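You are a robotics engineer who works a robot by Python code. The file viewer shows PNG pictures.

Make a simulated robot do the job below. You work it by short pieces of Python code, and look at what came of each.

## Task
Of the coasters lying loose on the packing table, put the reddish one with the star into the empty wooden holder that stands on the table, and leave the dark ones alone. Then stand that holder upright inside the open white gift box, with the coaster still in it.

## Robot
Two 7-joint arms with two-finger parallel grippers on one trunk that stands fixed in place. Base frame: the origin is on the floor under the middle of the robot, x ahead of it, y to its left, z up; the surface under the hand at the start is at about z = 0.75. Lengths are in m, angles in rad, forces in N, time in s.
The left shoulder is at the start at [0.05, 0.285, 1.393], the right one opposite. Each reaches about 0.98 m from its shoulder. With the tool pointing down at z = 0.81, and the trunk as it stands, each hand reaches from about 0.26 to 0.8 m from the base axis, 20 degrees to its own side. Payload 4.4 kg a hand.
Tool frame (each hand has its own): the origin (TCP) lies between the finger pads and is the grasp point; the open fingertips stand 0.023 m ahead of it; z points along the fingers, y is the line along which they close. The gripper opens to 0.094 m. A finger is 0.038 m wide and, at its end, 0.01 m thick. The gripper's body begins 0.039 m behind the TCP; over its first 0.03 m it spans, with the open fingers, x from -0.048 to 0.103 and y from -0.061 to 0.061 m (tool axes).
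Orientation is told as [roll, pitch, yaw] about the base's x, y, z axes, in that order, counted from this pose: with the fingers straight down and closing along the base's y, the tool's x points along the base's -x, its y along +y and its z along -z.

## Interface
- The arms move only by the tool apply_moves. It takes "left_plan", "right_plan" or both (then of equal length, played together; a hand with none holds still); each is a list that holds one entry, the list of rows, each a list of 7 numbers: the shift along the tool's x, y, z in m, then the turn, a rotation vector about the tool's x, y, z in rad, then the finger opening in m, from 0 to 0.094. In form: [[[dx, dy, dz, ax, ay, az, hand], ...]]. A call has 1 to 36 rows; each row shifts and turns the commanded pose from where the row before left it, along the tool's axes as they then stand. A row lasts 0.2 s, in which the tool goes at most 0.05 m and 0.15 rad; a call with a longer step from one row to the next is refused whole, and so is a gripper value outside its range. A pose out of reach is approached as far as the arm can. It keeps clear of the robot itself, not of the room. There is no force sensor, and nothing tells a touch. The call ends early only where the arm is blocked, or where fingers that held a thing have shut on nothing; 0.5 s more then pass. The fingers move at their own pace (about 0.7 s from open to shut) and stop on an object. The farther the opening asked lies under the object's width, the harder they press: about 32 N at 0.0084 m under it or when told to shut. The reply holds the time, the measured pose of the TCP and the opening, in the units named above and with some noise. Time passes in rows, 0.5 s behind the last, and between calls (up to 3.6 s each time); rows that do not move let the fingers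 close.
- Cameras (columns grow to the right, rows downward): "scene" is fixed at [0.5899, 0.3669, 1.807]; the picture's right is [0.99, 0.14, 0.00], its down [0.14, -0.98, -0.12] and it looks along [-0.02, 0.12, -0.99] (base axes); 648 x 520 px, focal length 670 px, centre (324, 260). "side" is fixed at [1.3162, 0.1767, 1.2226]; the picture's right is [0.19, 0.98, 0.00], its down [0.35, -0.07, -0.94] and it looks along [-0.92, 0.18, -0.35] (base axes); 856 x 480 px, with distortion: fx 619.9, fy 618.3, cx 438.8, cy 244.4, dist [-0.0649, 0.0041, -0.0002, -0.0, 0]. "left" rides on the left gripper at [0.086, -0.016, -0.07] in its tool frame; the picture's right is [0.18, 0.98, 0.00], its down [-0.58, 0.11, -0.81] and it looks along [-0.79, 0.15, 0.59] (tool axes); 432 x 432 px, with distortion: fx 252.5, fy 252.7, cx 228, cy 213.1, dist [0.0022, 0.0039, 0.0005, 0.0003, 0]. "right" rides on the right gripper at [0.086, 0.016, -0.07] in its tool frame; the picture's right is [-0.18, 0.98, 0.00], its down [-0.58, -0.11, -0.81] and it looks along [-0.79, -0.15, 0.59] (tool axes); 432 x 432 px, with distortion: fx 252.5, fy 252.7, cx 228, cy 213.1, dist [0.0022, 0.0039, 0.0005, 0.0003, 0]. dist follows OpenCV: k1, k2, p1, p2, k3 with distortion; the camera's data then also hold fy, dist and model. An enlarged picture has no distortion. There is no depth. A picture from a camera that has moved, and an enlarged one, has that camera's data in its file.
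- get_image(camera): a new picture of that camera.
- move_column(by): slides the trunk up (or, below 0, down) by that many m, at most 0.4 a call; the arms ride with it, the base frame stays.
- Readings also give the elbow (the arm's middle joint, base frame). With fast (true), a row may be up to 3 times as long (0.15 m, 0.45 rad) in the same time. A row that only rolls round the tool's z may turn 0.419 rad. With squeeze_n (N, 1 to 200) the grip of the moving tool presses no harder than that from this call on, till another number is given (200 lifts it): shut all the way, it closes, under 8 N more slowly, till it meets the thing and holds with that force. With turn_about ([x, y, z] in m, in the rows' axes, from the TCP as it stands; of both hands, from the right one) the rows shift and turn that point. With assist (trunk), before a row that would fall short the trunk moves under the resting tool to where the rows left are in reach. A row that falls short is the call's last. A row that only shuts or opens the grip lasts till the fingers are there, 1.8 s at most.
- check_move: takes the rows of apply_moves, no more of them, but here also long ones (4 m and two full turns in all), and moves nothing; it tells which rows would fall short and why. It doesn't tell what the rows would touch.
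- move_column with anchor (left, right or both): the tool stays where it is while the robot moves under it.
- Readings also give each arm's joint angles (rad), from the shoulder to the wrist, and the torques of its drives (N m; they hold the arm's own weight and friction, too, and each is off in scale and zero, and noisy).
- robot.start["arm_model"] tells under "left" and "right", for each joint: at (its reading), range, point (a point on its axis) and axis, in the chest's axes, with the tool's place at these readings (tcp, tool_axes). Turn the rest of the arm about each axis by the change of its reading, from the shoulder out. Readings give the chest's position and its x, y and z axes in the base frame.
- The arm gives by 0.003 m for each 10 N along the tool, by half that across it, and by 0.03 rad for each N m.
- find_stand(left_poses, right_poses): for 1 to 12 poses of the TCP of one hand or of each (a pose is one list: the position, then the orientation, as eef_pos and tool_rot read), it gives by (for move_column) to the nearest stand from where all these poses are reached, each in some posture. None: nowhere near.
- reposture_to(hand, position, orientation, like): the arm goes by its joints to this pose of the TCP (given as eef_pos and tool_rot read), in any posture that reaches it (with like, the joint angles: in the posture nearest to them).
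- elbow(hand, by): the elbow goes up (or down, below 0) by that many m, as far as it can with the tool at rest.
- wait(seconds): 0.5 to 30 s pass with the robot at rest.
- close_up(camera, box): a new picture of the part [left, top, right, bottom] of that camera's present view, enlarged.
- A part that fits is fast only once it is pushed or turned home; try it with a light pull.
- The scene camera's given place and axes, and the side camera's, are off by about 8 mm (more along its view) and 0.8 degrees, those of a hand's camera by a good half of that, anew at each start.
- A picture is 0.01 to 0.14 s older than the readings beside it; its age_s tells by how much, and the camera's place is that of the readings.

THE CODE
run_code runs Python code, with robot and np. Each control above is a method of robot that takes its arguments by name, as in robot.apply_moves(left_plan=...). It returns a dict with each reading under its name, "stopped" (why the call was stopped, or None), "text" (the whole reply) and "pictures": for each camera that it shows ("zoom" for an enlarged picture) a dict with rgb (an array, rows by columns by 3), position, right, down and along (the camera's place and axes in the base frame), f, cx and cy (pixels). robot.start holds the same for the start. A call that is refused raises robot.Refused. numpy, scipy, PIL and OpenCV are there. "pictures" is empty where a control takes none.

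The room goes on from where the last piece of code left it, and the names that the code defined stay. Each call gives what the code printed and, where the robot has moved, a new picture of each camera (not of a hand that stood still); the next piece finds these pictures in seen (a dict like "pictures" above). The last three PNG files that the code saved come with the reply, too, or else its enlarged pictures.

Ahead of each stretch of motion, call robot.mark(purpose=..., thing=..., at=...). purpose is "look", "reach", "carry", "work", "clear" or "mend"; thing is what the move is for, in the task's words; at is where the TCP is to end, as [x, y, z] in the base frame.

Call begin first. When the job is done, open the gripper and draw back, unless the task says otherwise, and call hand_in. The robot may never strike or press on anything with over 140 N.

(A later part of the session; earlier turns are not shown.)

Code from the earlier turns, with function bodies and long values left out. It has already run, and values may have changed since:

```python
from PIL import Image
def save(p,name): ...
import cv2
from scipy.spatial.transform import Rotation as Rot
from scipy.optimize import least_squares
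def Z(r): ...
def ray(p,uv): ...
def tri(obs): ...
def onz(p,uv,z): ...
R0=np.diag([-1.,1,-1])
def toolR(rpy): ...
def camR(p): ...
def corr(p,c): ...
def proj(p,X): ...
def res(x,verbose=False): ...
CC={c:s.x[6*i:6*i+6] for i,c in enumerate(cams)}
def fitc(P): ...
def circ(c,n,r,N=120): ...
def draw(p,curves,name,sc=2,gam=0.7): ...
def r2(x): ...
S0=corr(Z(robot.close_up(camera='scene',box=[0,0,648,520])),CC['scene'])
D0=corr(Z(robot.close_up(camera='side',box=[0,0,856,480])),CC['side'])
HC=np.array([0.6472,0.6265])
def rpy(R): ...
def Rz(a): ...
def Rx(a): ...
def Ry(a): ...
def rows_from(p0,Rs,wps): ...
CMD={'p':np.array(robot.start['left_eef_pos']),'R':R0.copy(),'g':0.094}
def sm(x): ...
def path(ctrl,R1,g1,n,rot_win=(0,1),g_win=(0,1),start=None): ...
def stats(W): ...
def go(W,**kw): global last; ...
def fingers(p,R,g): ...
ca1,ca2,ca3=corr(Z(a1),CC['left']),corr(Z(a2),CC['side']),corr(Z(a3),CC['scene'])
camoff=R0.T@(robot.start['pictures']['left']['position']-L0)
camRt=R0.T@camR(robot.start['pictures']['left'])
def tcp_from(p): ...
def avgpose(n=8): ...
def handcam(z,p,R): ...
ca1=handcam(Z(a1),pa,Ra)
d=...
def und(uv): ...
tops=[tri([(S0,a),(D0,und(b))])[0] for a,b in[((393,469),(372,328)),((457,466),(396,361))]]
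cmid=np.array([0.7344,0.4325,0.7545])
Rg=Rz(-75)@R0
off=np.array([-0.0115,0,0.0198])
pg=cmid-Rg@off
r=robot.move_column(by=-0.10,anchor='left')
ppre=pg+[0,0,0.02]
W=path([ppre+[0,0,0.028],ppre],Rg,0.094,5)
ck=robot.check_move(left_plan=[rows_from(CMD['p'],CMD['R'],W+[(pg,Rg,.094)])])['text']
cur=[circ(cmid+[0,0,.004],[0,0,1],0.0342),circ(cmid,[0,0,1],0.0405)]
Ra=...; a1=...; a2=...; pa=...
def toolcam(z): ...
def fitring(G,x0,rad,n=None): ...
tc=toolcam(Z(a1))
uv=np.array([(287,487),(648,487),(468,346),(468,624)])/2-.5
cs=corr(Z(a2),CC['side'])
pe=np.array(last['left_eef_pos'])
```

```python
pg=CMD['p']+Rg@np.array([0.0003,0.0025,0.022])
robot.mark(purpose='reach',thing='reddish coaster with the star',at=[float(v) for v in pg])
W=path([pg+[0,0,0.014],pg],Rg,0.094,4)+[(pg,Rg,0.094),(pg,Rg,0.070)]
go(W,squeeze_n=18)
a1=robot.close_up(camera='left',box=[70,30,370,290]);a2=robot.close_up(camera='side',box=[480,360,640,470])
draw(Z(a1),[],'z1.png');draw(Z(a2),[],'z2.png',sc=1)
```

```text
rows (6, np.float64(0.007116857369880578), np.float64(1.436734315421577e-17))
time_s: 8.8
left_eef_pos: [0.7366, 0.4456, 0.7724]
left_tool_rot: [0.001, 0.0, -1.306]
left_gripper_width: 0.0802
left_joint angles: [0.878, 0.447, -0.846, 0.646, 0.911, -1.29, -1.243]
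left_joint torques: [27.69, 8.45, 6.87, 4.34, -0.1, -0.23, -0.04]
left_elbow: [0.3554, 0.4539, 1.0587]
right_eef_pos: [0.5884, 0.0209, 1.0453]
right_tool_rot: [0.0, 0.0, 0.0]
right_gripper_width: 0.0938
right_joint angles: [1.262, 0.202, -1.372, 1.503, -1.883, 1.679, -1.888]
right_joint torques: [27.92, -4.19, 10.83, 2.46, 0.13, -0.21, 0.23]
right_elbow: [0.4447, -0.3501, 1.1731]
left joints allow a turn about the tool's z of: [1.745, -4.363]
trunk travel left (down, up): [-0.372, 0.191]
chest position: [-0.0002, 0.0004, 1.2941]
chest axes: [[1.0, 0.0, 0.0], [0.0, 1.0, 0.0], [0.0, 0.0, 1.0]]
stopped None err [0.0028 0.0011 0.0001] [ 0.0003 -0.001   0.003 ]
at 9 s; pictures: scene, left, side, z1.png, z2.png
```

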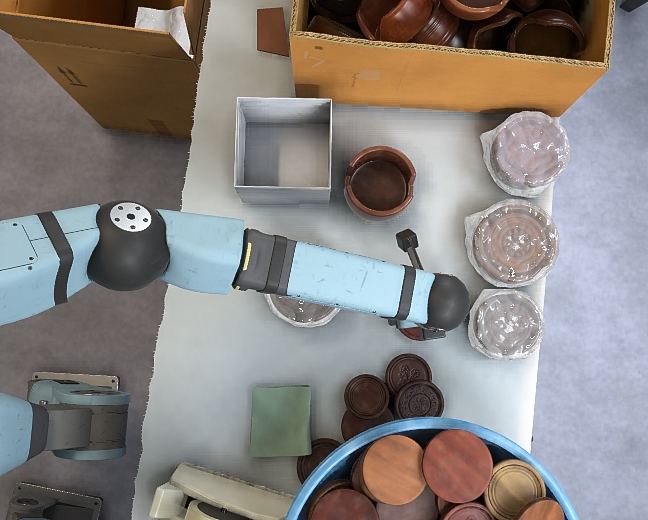

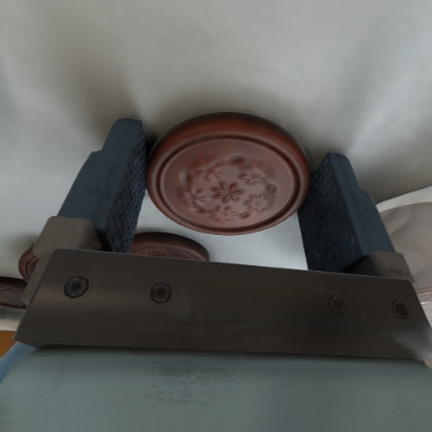

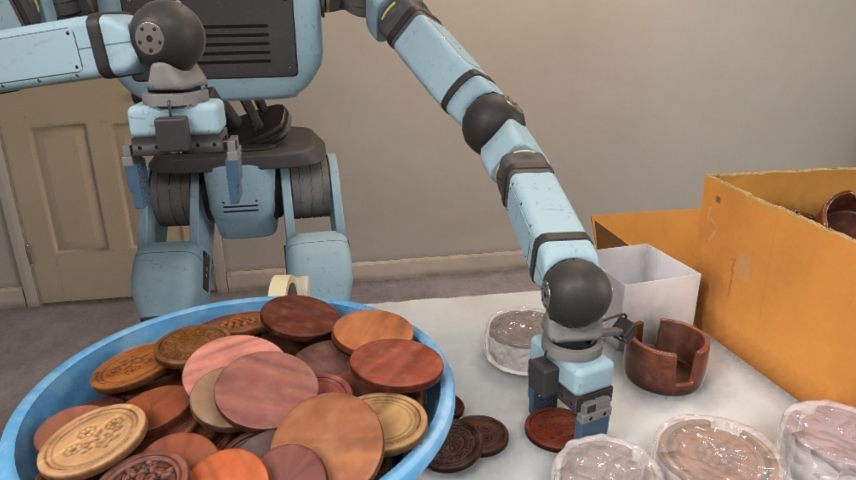

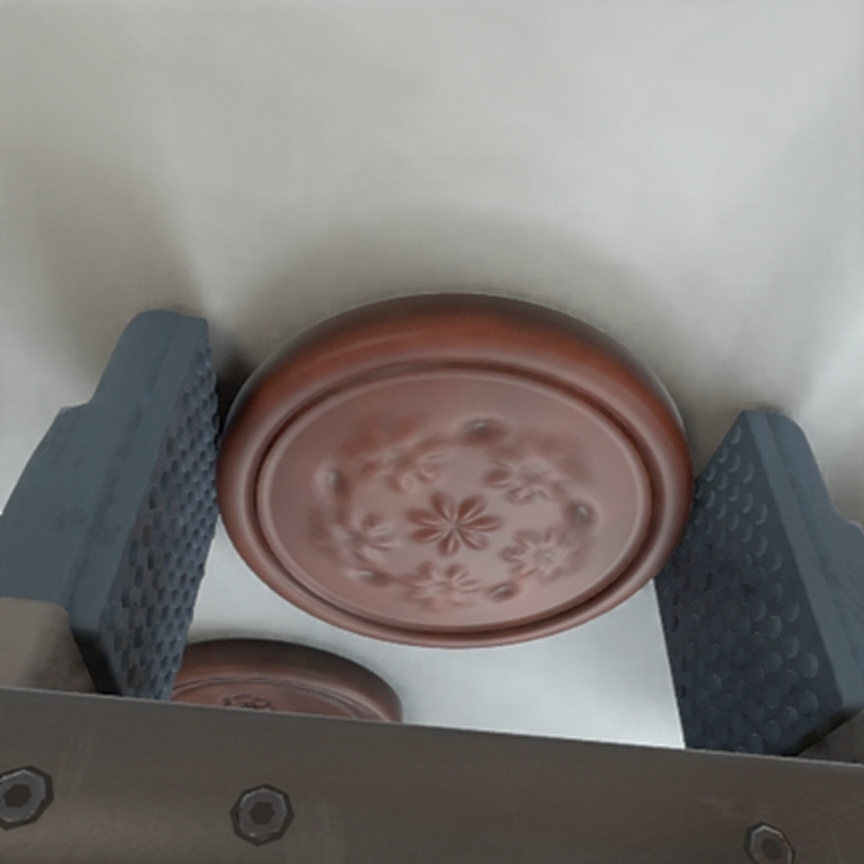

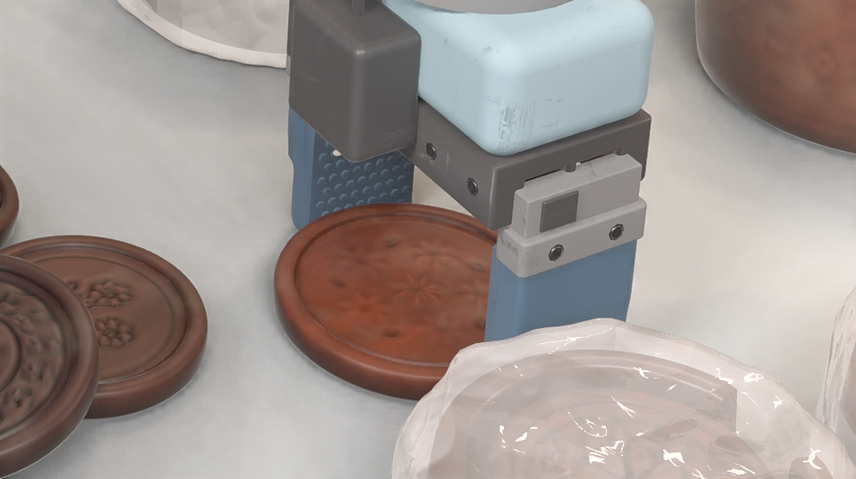

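```python
tc=toolcam(Z(a1))
uv=np.array([(256,497),(652,497),(455,364),(455,634)])/2-.5
fx=fitring([(tc,uv)],[-0.01,0,0.016],0.0342,[0,0,1]);print(fx)
off=fx[0]+[0,0,0.0035]
Rh=Rz(-91.3)@R0@Ry(30)
ctar=np.array([HC[0],HC[1]-0.003,0.807])
ph=ctar-Rh@off-np.array([0.001,0,0.001])
phov=ph+[0,0,0.042]
W=path([CMD['p']+[0,0,0.09],phov+[0.01,-0.06,0.06],phov],Rh,0.070,12,rot_win=(0.15,0.95))
ck=robot.check_move(left_plan=[rows_from(CMD['p'],CMD['R'],W+[(ph,Rh,.07)])])['text'];print(ck,stats(W))
for q,Q,g in W:
    C=circ(q+Q@off,Q[:,2],0.0405);print(q,round(C[:,2].min()-0.004,4),round(np.linalg.norm(C[:,:2]-HC,axis=1).min(),4))
assert 'every row' in ck
robot.mark(purpose='carry',thing='reddish coaster with the star',at=[float(v) for v in ph])
go(W)
a1=robot.close_up(camera='left',box=[70,0,370,290]);a2=robot.close_up(camera='side',box=[590,270,750,405]);a3=robot.close_up(camera='scene',box=[315,120,445,235])
hcur=[circ([*HC,0.812],[0,0,1],0.047),circ([*HC,0.811],[0,0,1],0.0545)]
pa,Ra=tcp_from(Z(a1));print(pa,CMD['p'])
cur=hcur+[fingers(pa,Ra,0.0802),circ(pa+Ra@fx[0],Ra[:,2],0.0342)]
draw(corr(Z(a1),CC['left']),cur,'z1.png');draw(corr(Z(a2),CC['side']),cur,'z2.png');draw(corr(Z(a3),CC['scene']),cur,'z3.png')
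```

```text
(array([-0.0125,  0.0004,  0.0178]), array([ 0.3504,  0.3523, -0.4362, -0.6566]))
every row is in reach (12, np.float64(0.030606804705822006), np.float64(0.07719877058226095))
[0.7335 0.445  0.7819] 0.7566 0.1729
[0.7316 0.4478 0.7981] 0.7725 0.1694
[0.727  0.4552 0.8185] 0.7909 0.16
[0.719  0.4681 0.8401] 0.8099 0.144
[0.7081 0.4862 0.8602] 0.827 0.1219
[0.6953 0.5085 0.8769] 0.8405 0.0954
[0.6818 0.5333 0.8887] 0.8492 0.0664
[0.6691 0.5589 0.8945] 0.8521 0.0373
[0.6584 0.583  0.8938] 0.8488 0.0106
[0.6511 0.6029 0.8875] 0.8405 0.0107
[0.6472 0.6166 0.879 ] 0.8305 0.0249
[0.6458 0.6237 0.8727] 0.8238 0.032
rows (12, np.float64(0.030606804705822006), np.float64(0.07719877058226095))
time_s: 11.7
left_eef_pos: [0.6486, 0.6242, 0.872]
left_tool_rot: [-0.001, 0.519, -1.589]
left_gripper_width: 0.0802
left_joint angles: [0.824, 0.885, -1.014, 1.159, 0.665, -1.459, -1.311]
left_joint torques: [23.39, 14.36, 11.14, 1.99, -0.3, -0.26, -0.12]
left_elbow: [0.2618, 0.6004, 1.113]
right_eef_pos: [0.5884, 0.021, 1.0453]
right_tool_rot: [0.0, 0.0, 0.0]
right_gripper_width: 0.0938
right_joint angles: [1.264, 0.202, -1.372, 1.504, -1.881, 1.679, -1.888]
right_joint torques: [28.35, -4.36, 10.83, 3.14, 0.04, -0.3, 0.12]
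right_elbow: [0.4447, -0.3501, 1.1731]
left joints allow a turn about the tool's z of: [1.745, -5.236]
trunk travel left (down, up): [-0.372, 0.191]
chest position: [-0.0002, 0.0004, 1.2936]
chest axes: [[1.0, 0.0001, 0.0], [-0.0001, 1.0, 0.0], [0.0, 0.0, 1.0]]
stopped None err [ 0.0028  0.0005 -0.0007] [-0.0046  0.001   0.005 ]
[0.6488 0.6253 0.8724] [0.6458 0.6237 0.8727]
at 12 s; pictures: scene, left, side, z1.png, z2.png, z3.png
```

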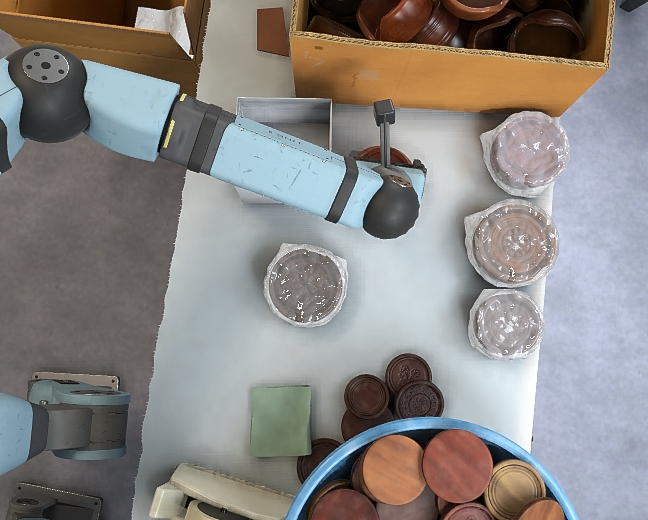

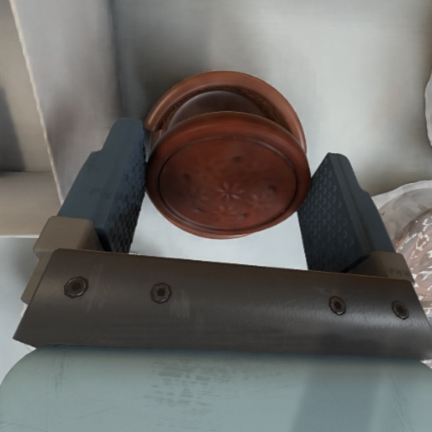

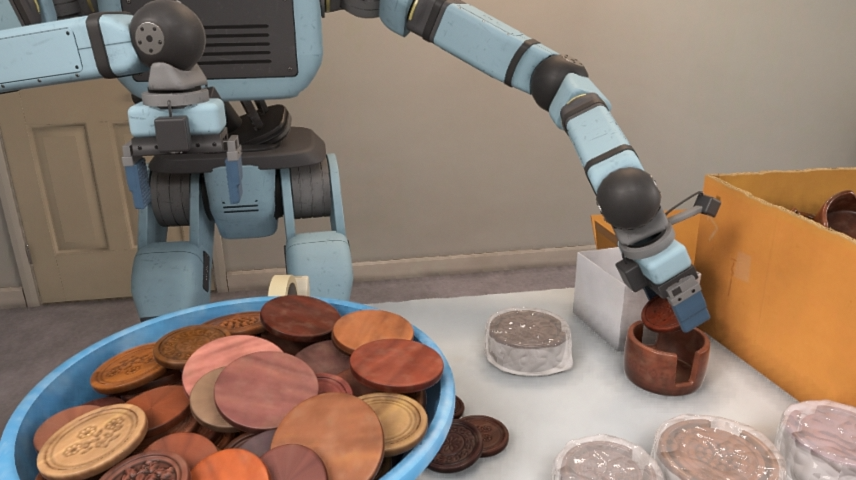

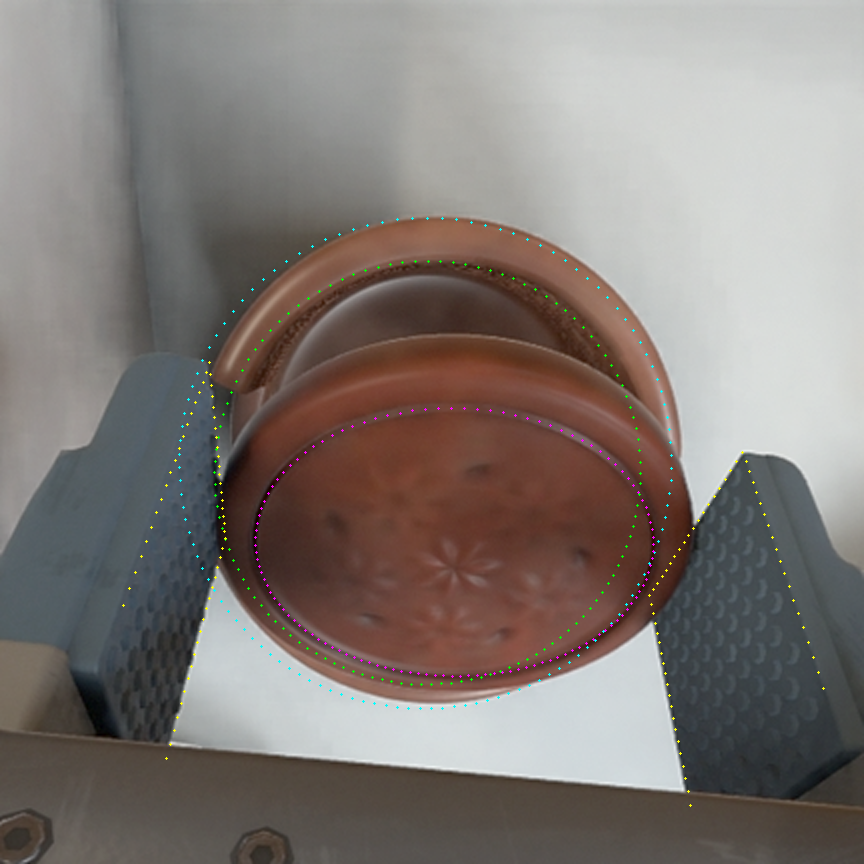

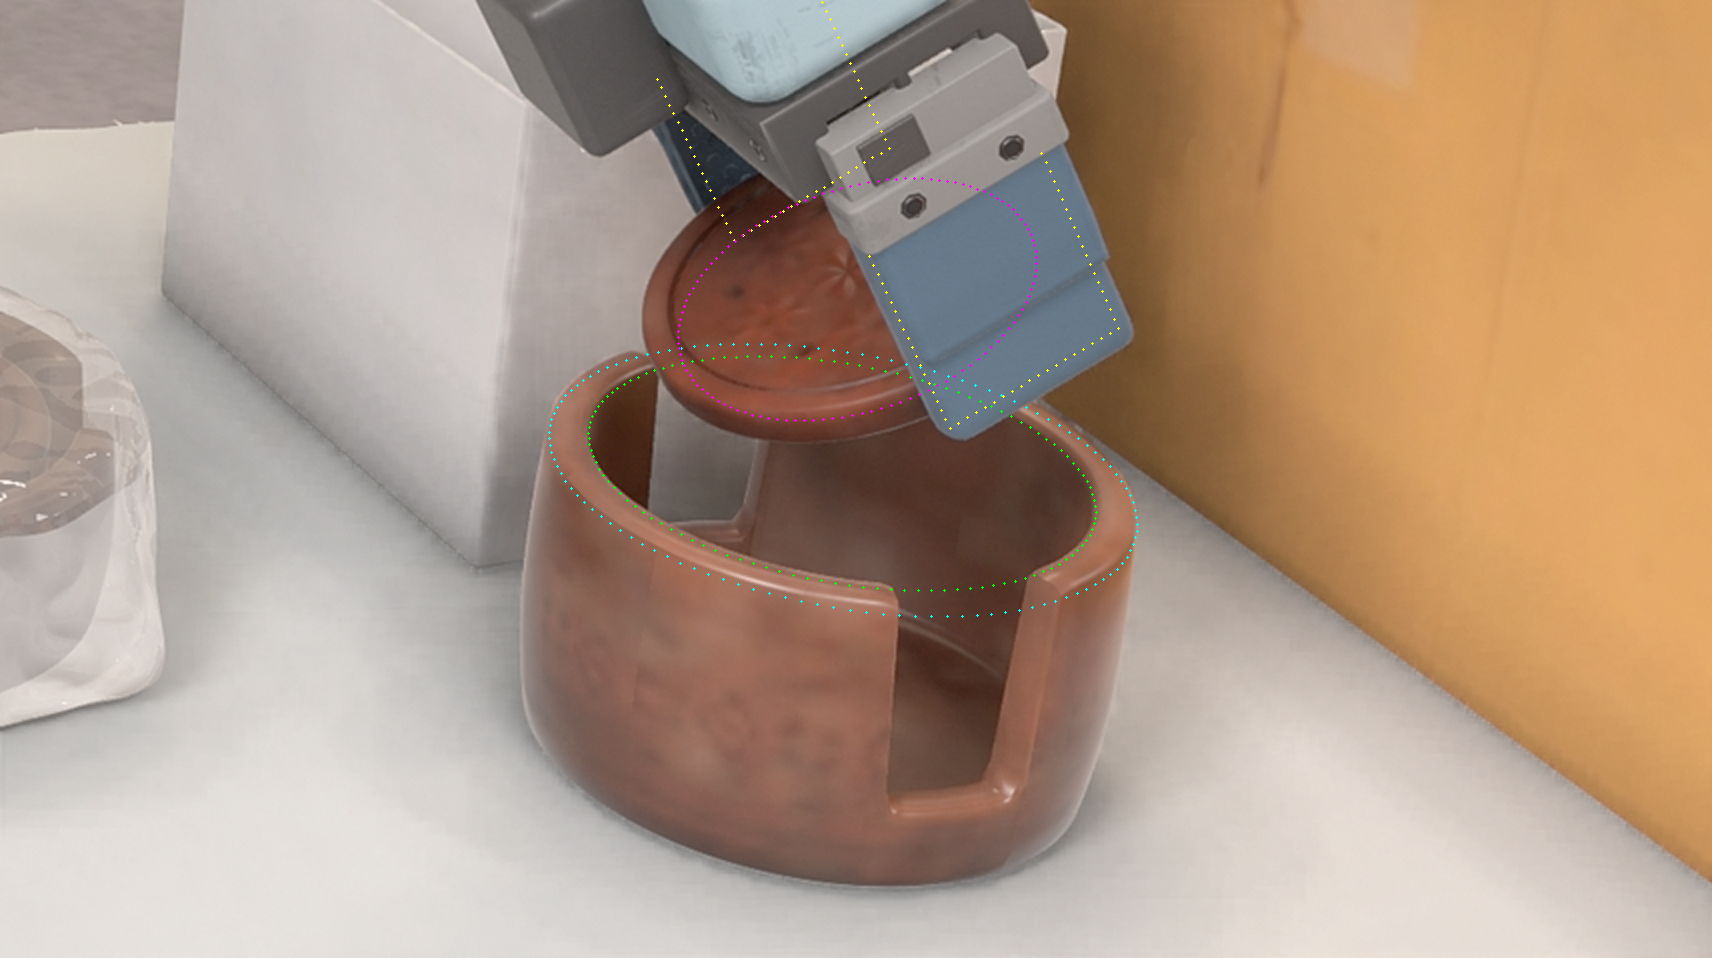

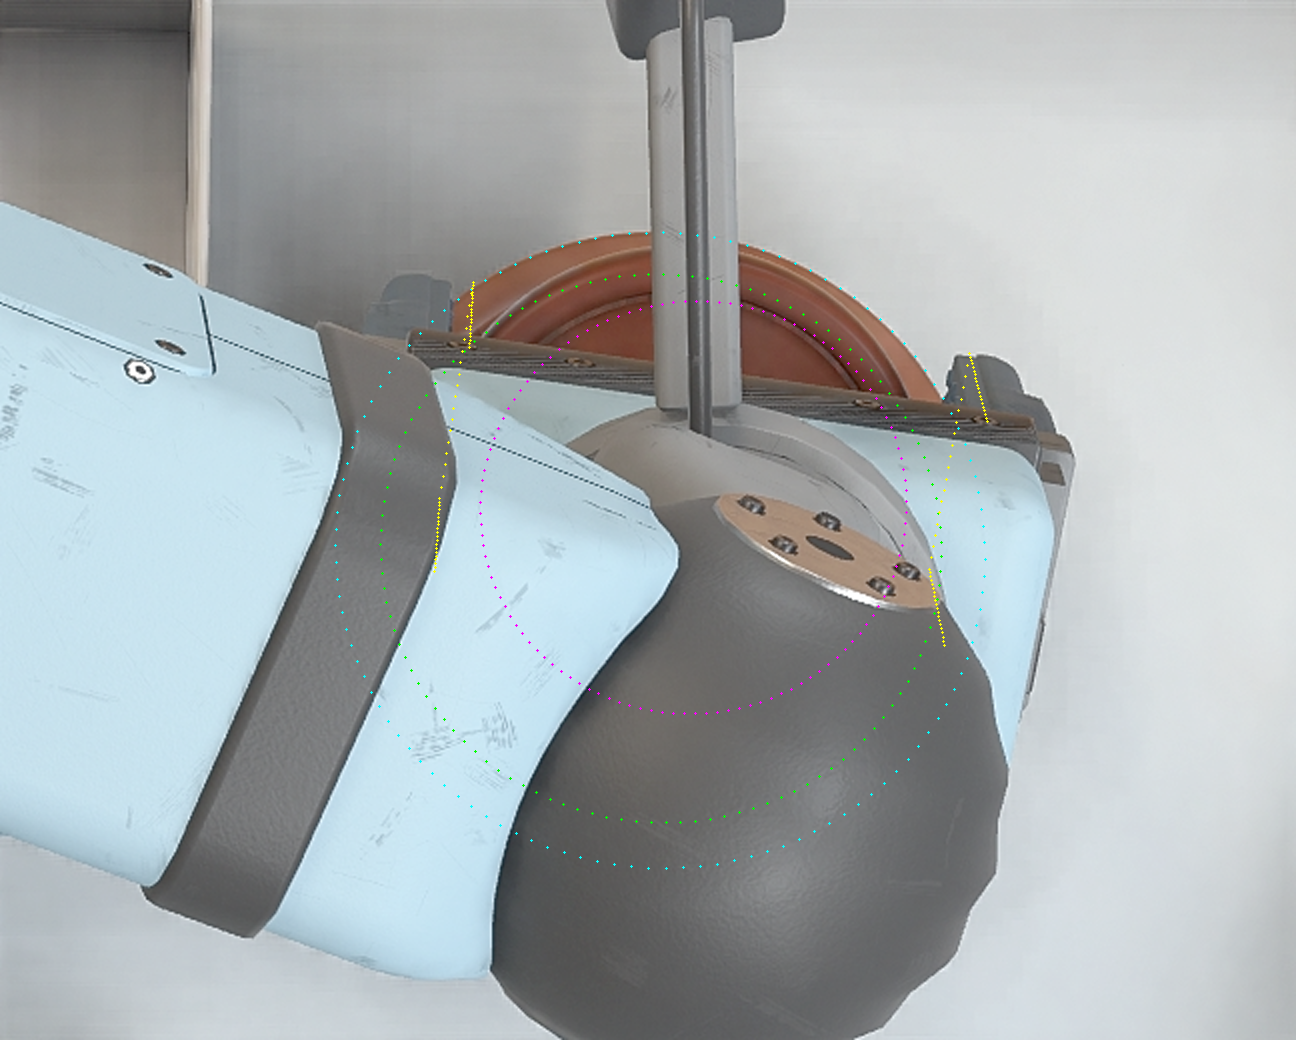

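```python
cs=corr(Z(a2),CC['side']);cn3=corr(Z(a3),CC['scene']);tc=toolcam(Z(a1))
h=lambda *uv:np.array(uv)/2-.5
def r3(x):
    p=pa+x[:3];st=x[3:6];r=[]
    r+=list(proj(tc,st)-h(455,569))
    r+=list(proj(cs,p+Ra@st)-h(846,268))
    r+=list(proj(cn3,p+Ra@[.018,-.0401,.023])-h(450,281))
    r+=list(proj(cn3,p+Ra@[.018,.0401,.023])-h(955,355))
    hc=handcam(Z(a1),p,Ra);U=proj(hc,circ([*HC,.811],[0,0,1],.0545,1500)).astype(np.float32)
    r+=[cv2.pointPolygonTest(U,tuple(map(float,h(*u))),True) for u in[(440,216),(216,372),(681,450),(430,703)]]
    return np.array(r)
s3=least_squares(r3,[0,0,0,-.012,0,.017],jac=lambda x:np.array([(r3(x+e*1e-4)-r3(x-e*1e-4))/2e-4 for e in np.eye(6)]).T)
print(s3.x,s3.fun)
ptrue=pa+s3.x[:3]
print('tcp',ptrue,'centre',ptrue+Ra@(s3.x[3:]+[0,0,.003]),'corner',ptrue+Ra@[-.019,0,.023],HC)
```

```text
[-0.0032 -0.001   0.0023 -0.0107  0.0002  0.0164] [-0.1666  0.1684  0.2322  0.085   1.5971  0.2199 -2.0923 -1.0267  0.092   0.9183  0.4683 -0.8654]
tcp [0.6456 0.6243 0.8746] centre [0.6458 0.6247 0.8525] corner [0.6455 0.6192 0.8452] [0.6472 0.6265]
at 12 s; pictures: none, as the robot has not moved
```

```python
ph=CMD['p']+np.array([0.0014,-0.0009,-0.043])
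robot.mark(purpose='carry',thing='reddish coaster with the star',at=[float(v) for v in ph])
go(path([ph+[0,0,0.03],ph],Rh,0.070,6))
a2=robot.close_up(camera='side',box=[590,270,750,405]);a1=robot.close_up(camera='left',box=[70,0,370,290])
draw(Z(a1),[],'z1.png');draw(corr(Z(a2),CC['side']),hcur,'z2.png')
```

```text
rows (6, np.float64(0.00956772659773466), np.float64(5.210779024010461e-17))
time_s: 13.1
left_eef_pos: [0.6485, 0.6228, 0.833]
left_tool_rot: [-0.003, 0.519, -1.589]
left_gripper_width: 0.0802
left_joint angles: [0.798, 0.834, -1.025, 1.073, 0.642, -1.393, -1.307]
left_joint torques: [20.55, 12.29, 9.13, 2.07, -0.04, -0.18, 0.02]
left_elbow: [0.2666, 0.5855, 1.096]
right_eef_pos: [0.588, 0.0207, 1.0457]
right_tool_rot: [0.0, 0.0, 0.0]
right_gripper_width: 0.0938
right_joint angles: [1.264, 0.202, -1.372, 1.504, -1.881, 1.679, -1.888]
right_joint torques: [27.56, -4.49, 11.25, 2.97, 0.08, -0.18, 0.19]
right_elbow: [0.4447, -0.3501, 1.1731]
left joints allow a turn about the tool's z of: [1.745, -5.236]
trunk travel left (down, up): [-0.372, 0.191]
chest position: [0.0002, 0.0005, 1.2929]
chest axes: [[1.0, 0.0, 0.0006], [0.0, 1.0, 0.0004], [-0.0006, -0.0004, 1.0]]
stopped None err [ 0.0013 -0.      0.0033] [-0.0045  0.0027  0.006 ]
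at 13 s; pictures: scene, left, side, z1.png, z2.png
```

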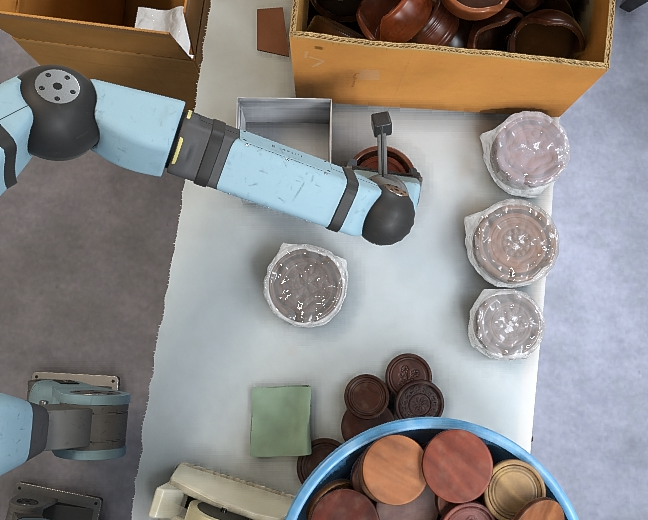

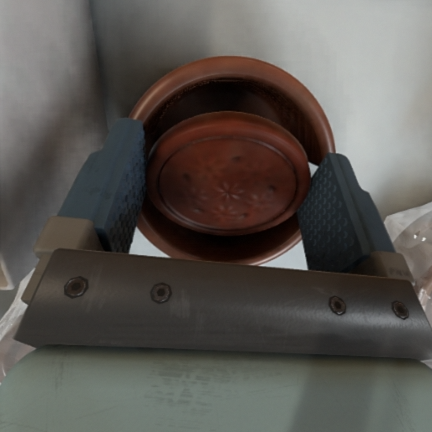

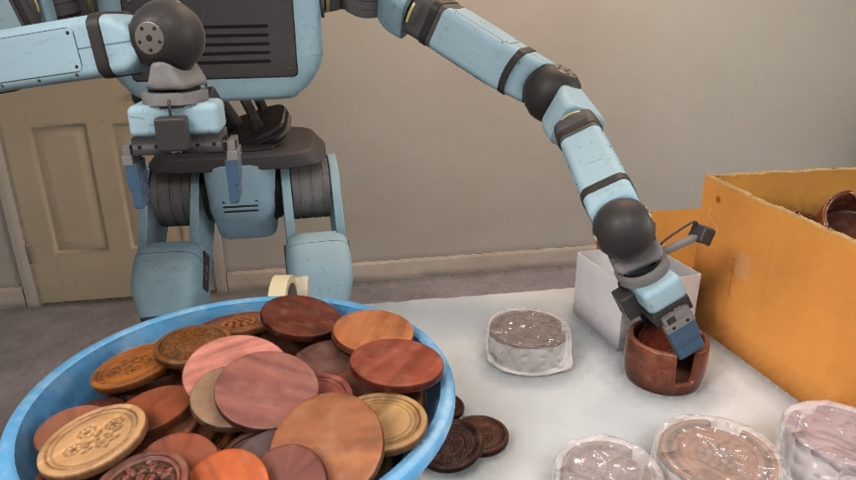

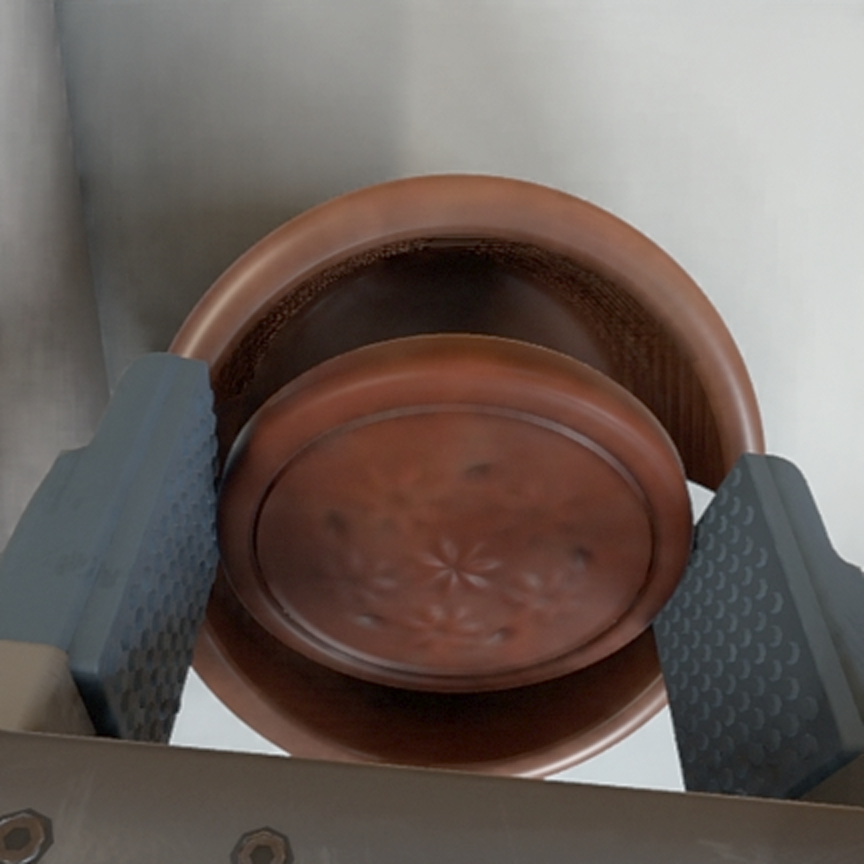

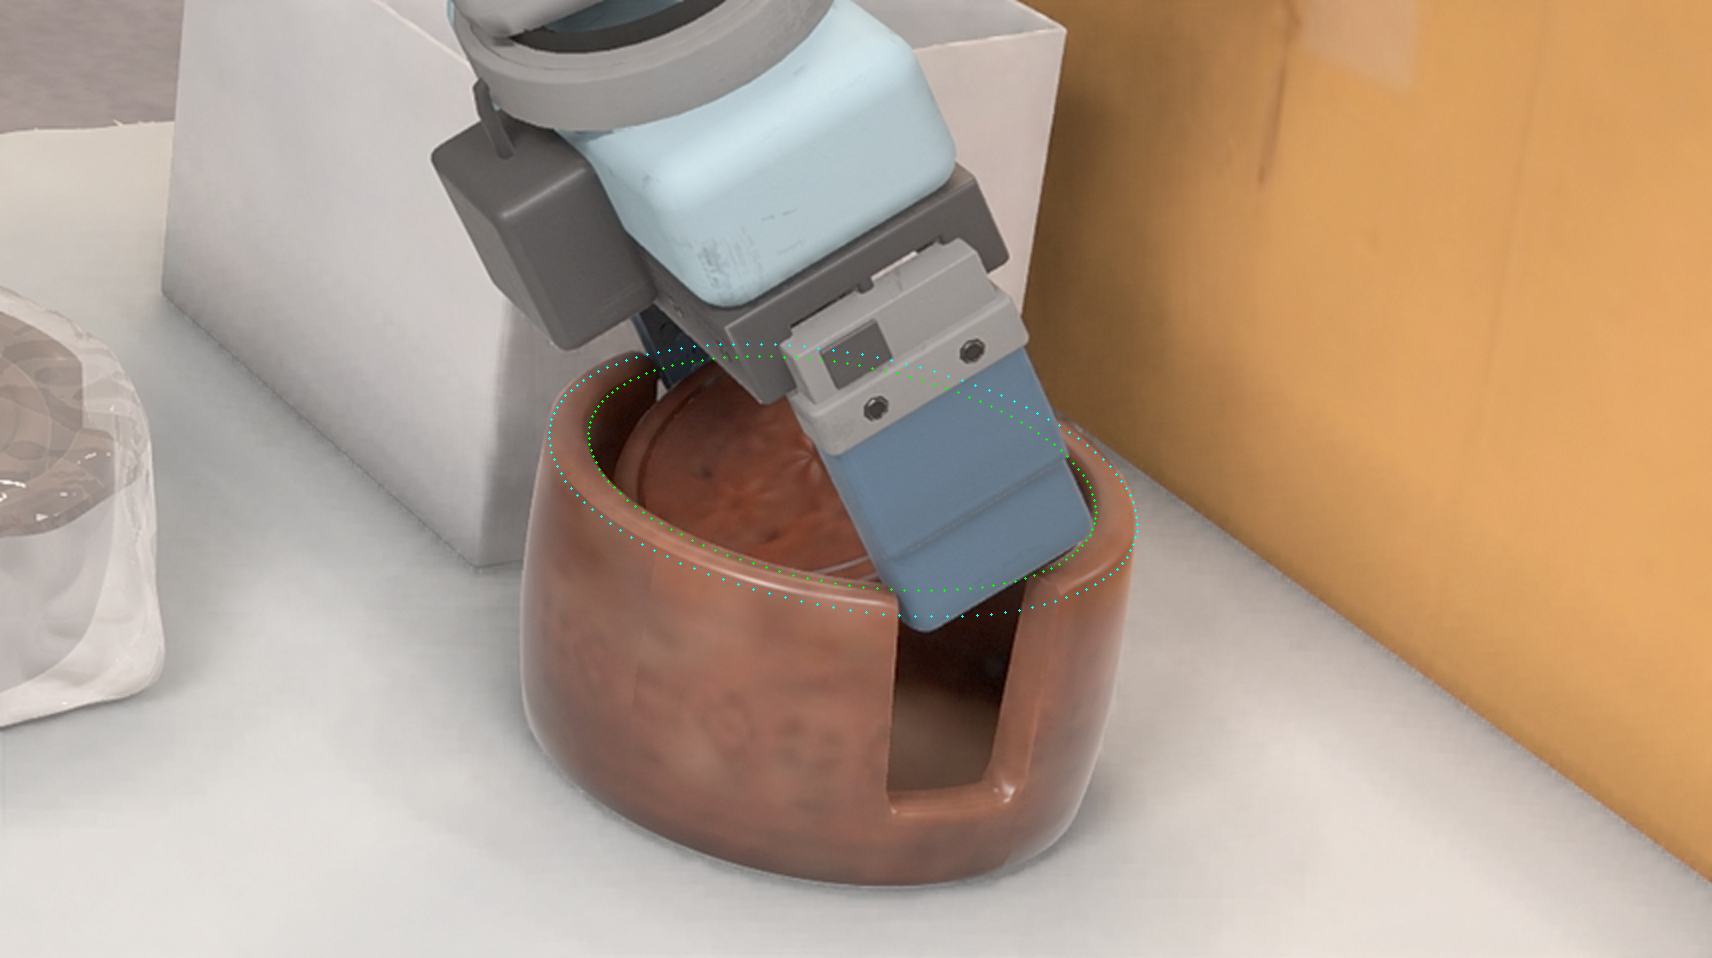

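```python
p1=CMD['p']+[0,0,0.004]
robot.mark(purpose='clear',thing='reddish coaster with the star',at=[float(v) for v in p1])
go([(p1,Rh,0.070),(p1,Rh,0.090)])
a2=robot.close_up(camera='side',box=[590,270,750,405]);a1=robot.close_up(camera='left',box=[70,0,370,290])
draw(Z(a1),[],'z1.png',gam=0.55);draw(corr(Z(a2),CC['side']),hcur,'z2.png')
```

```text
rows (2, np.float64(0.004000000000000003), np.float64(3.1515938208787576e-17))
time_s: 14.0
left_eef_pos: [0.6487, 0.6224, 0.8334]
left_tool_rot: [0.002, 0.522, -1.589]
left_gripper_width: 0.0898
left_joint angles: [0.798, 0.838, -1.023, 1.084, 0.637, -1.391, -1.302]
left_joint torques: [21.69, 15.03, 10.68, 2.65, -0.33, -0.28, -0.01]
left_elbow: [0.2687, 0.5846, 1.094]
right_eef_pos: [0.5884, 0.0211, 1.0451]
right_tool_rot: [0.0, 0.0, 0.0]
right_gripper_width: 0.0938
right_joint angles: [1.264, 0.202, -1.372, 1.503, -1.881, 1.679, -1.888]
right_joint torques: [28.12, -4.56, 11.96, 1.99, 0.05, -0.11, 0.17]
right_elbow: [0.4462, -0.3484, 1.1743]
left joints allow a turn about the tool's z of: [1.745, -5.236]
trunk travel left (down, up): [-0.372, 0.191]
chest position: [0.0009, 0.0006, 1.2916]
chest axes: [[1.0, 0.0, 0.0], [0.0, 1.0, 0.0], [0.0, 0.0, 1.0]]
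stopped None err [ 0.0015 -0.0004 -0.0003] [-0.0016 -0.0017  0.0035]
at 14 s; pictures: scene, left, side, z1.png, z2.png
```

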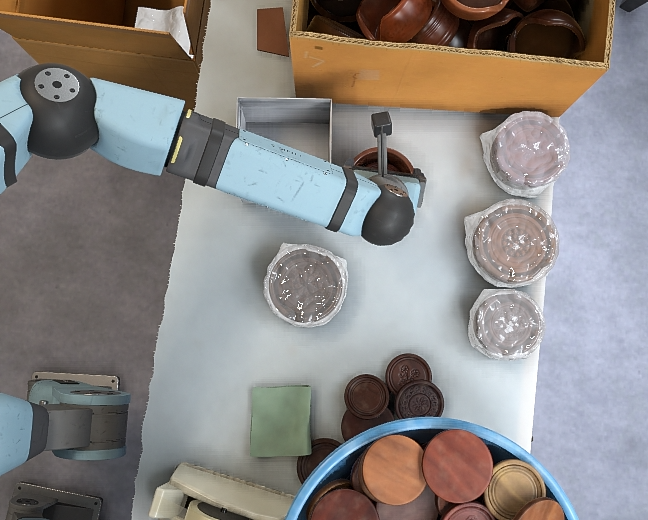

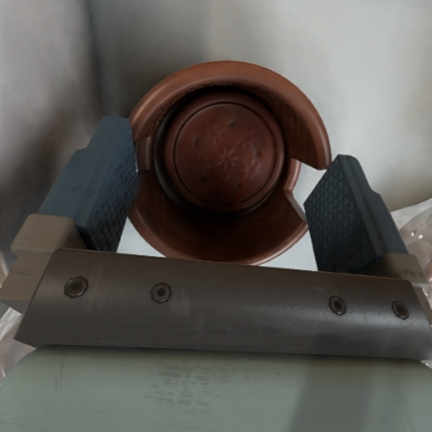

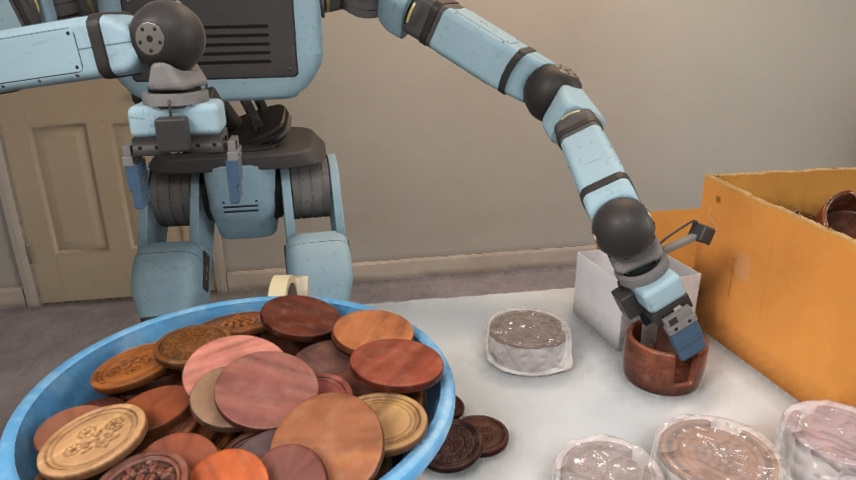

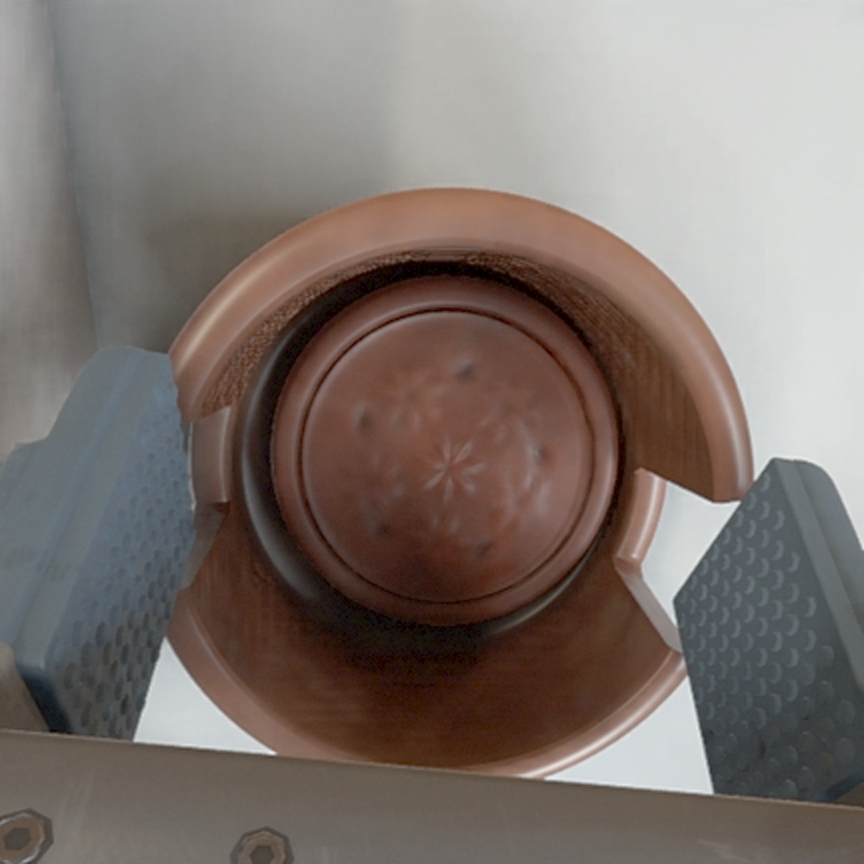

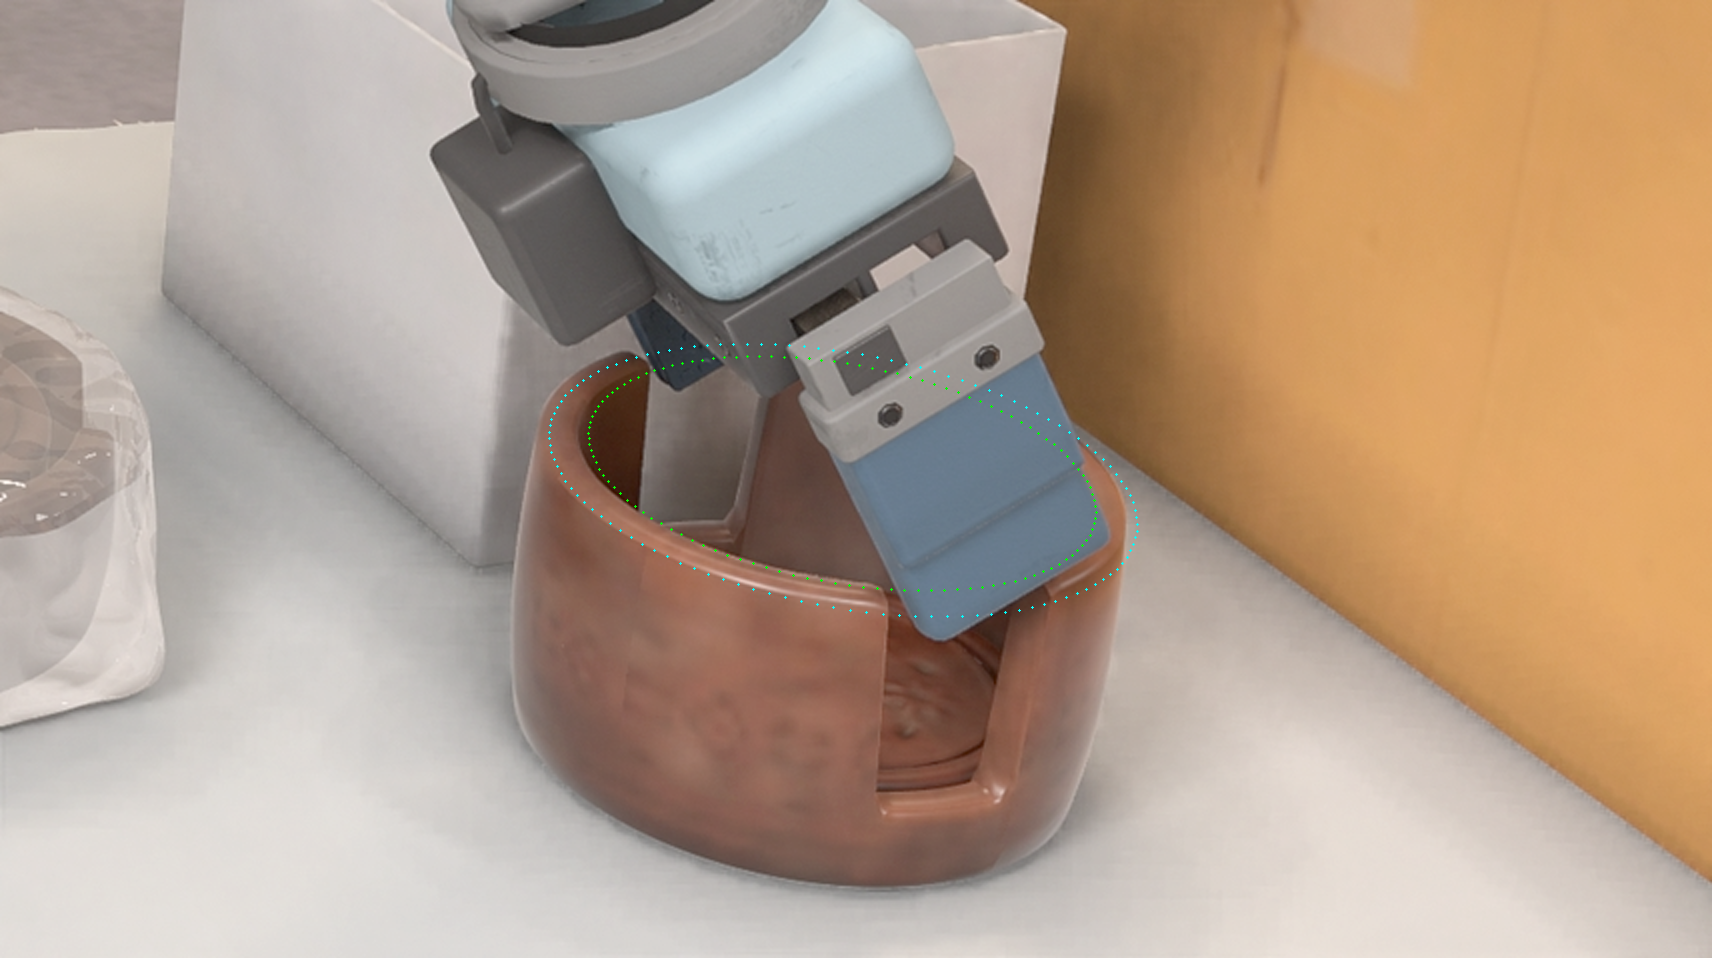

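```python
HC=np.array([0.6465,0.6245])
Ri=Rz(-20)@R0
pin=np.array([HC[0]+0.0005,HC[1],0.8155])
robot.mark(purpose='reach',thing='wooden holder',at=[float(v) for v in pin])
ptop=pin+[0,0,0.037]
n=12;W=[];rv=Rot.from_matrix(CMD['R'].T@Ri).as_rotvec()
for i in range(1,n+1):
    q=CMD['p']+(ptop-CMD['p'])*sm(i/3.0)+np.array([0,0,0.006])*np.sin(np.pi*i/n)
    v=np.clip((i-1.5)/(n-1.5),0,1);a=0.3*sm(v)+0.7*v
    W.append((q,CMD['R']@Rot.from_rotvec(a*rv).as_matrix(),0.09-0.038*np.clip((i-3)/6,0,1)))
for q,Q,g in W: print(q,round(fingers(q,Q,g+0.02)[:,2].min(),4),q+Q@[0.112,-0.016,-0.08])
ck=robot.check_move(left_plan=[rows_from(CMD['p'],CMD['R'],W+[(pin,Ri,.05),(pin+[0,0,.135],Ri,.05),([0.497,0.652,0.95],Ri,.05),([0.497,0.652,0.815],Ri,.05)])])['text'];print(ck,stats(W))
assert 'every row' in ck
go(W)
a1=robot.close_up(camera='left',box=[70,0,370,290]);a2=robot.close_up(camera='side',box=[570,250,750,405])
hcur=[circ([*HC,0.812],[0,0,1],0.047),circ([*HC,0.811],[0,0,1],0.0545)]
pa,Ra=tcp_from(Z(a1));print(pa,CMD['p'])
cur=hcur+[fingers(pa,Ra,last['left_gripper_width'])]
draw(corr(Z(a1),CC['left']),cur,'z1.png');draw(corr(Z(a2),CC['side']),cur,'z2.png')
```

```text
[0.6472 0.6233 0.8401] 0.8112 [0.6325 0.6806 0.9654]
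[0.6471 0.6241 0.8506] 0.8212 [0.6285 0.6827 0.9748]
[0.647  0.6245 0.8567] 0.8262 [0.6194 0.6855 0.9781]
[0.647  0.6245 0.8577] 0.8265 [0.6089 0.6869 0.9754]
[0.647  0.6245 0.8583] 0.8269 [0.5975 0.6869 0.9717]
[0.647  0.6245 0.8585] 0.8275 [0.5857 0.6852 0.967 ]
[0.647  0.6245 0.8583] 0.8281 [0.5743 0.6816 0.9615]
[0.647  0.6245 0.8577] 0.8288 [0.5636 0.6763 0.9555]
[0.647  0.6245 0.8567] 0.8294 [0.5543 0.6697 0.9493]
[0.647  0.6245 0.8555] 0.8296 [0.5466 0.6623 0.9432]
[0.647  0.6245 0.8541] 0.8296 [0.5406 0.6548 0.9375]
[0.647  0.6245 0.8525] 0.8295 [0.5363 0.6478 0.9325]
every row is in reach (12, np.float64(0.010521505819857438), np.float64(0.14607662276544883))
rows (12, np.float64(0.010521505819857438), np.float64(0.14607662276544883))
time_s: 16.9
left_eef_pos: [0.6482, 0.6236, 0.8522]
left_tool_rot: [0.005, -0.002, -0.351]
left_gripper_width: 0.0519
left_joint angles: [0.7, 0.81, -0.625, 0.986, 0.979, -1.443, -0.412]
left_joint torques: [22.2, 17.06, 9.76, 4.16, 0.12, -0.27, -0.04]
left_elbow: [0.2531, 0.581, 1.076]
right_eef_pos: [0.5884, 0.021, 1.0451]
right_tool_rot: [0.0, 0.0, 0.0]
right_gripper_width: 0.0938
right_joint angles: [1.264, 0.202, -1.372, 1.503, -1.881, 1.679, -1.888]
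right_joint torques: [27.99, -4.94, 11.22, 3.02, 0.02, -0.3, 0.44]
right_elbow: [0.4462, -0.3484, 1.1743]
left joints allow a turn about the tool's z of: [2.618, -4.189]
trunk travel left (down, up): [-0.372, 0.191]
chest position: [0.0009, 0.0005, 1.2918]
chest axes: [[1.0, 0.0, 0.0], [0.0, 1.0, 0.0001], [0.0, -0.0001, 1.0]]
stopped None err [ 0.0012 -0.0009 -0.0003] [ 0.004  -0.0036 -0.0019]
[0.6488 0.623  0.8517] [0.647  0.6245 0.8525]
at 17 s; pictures: scene, left, side, z1.png, z2.png
```

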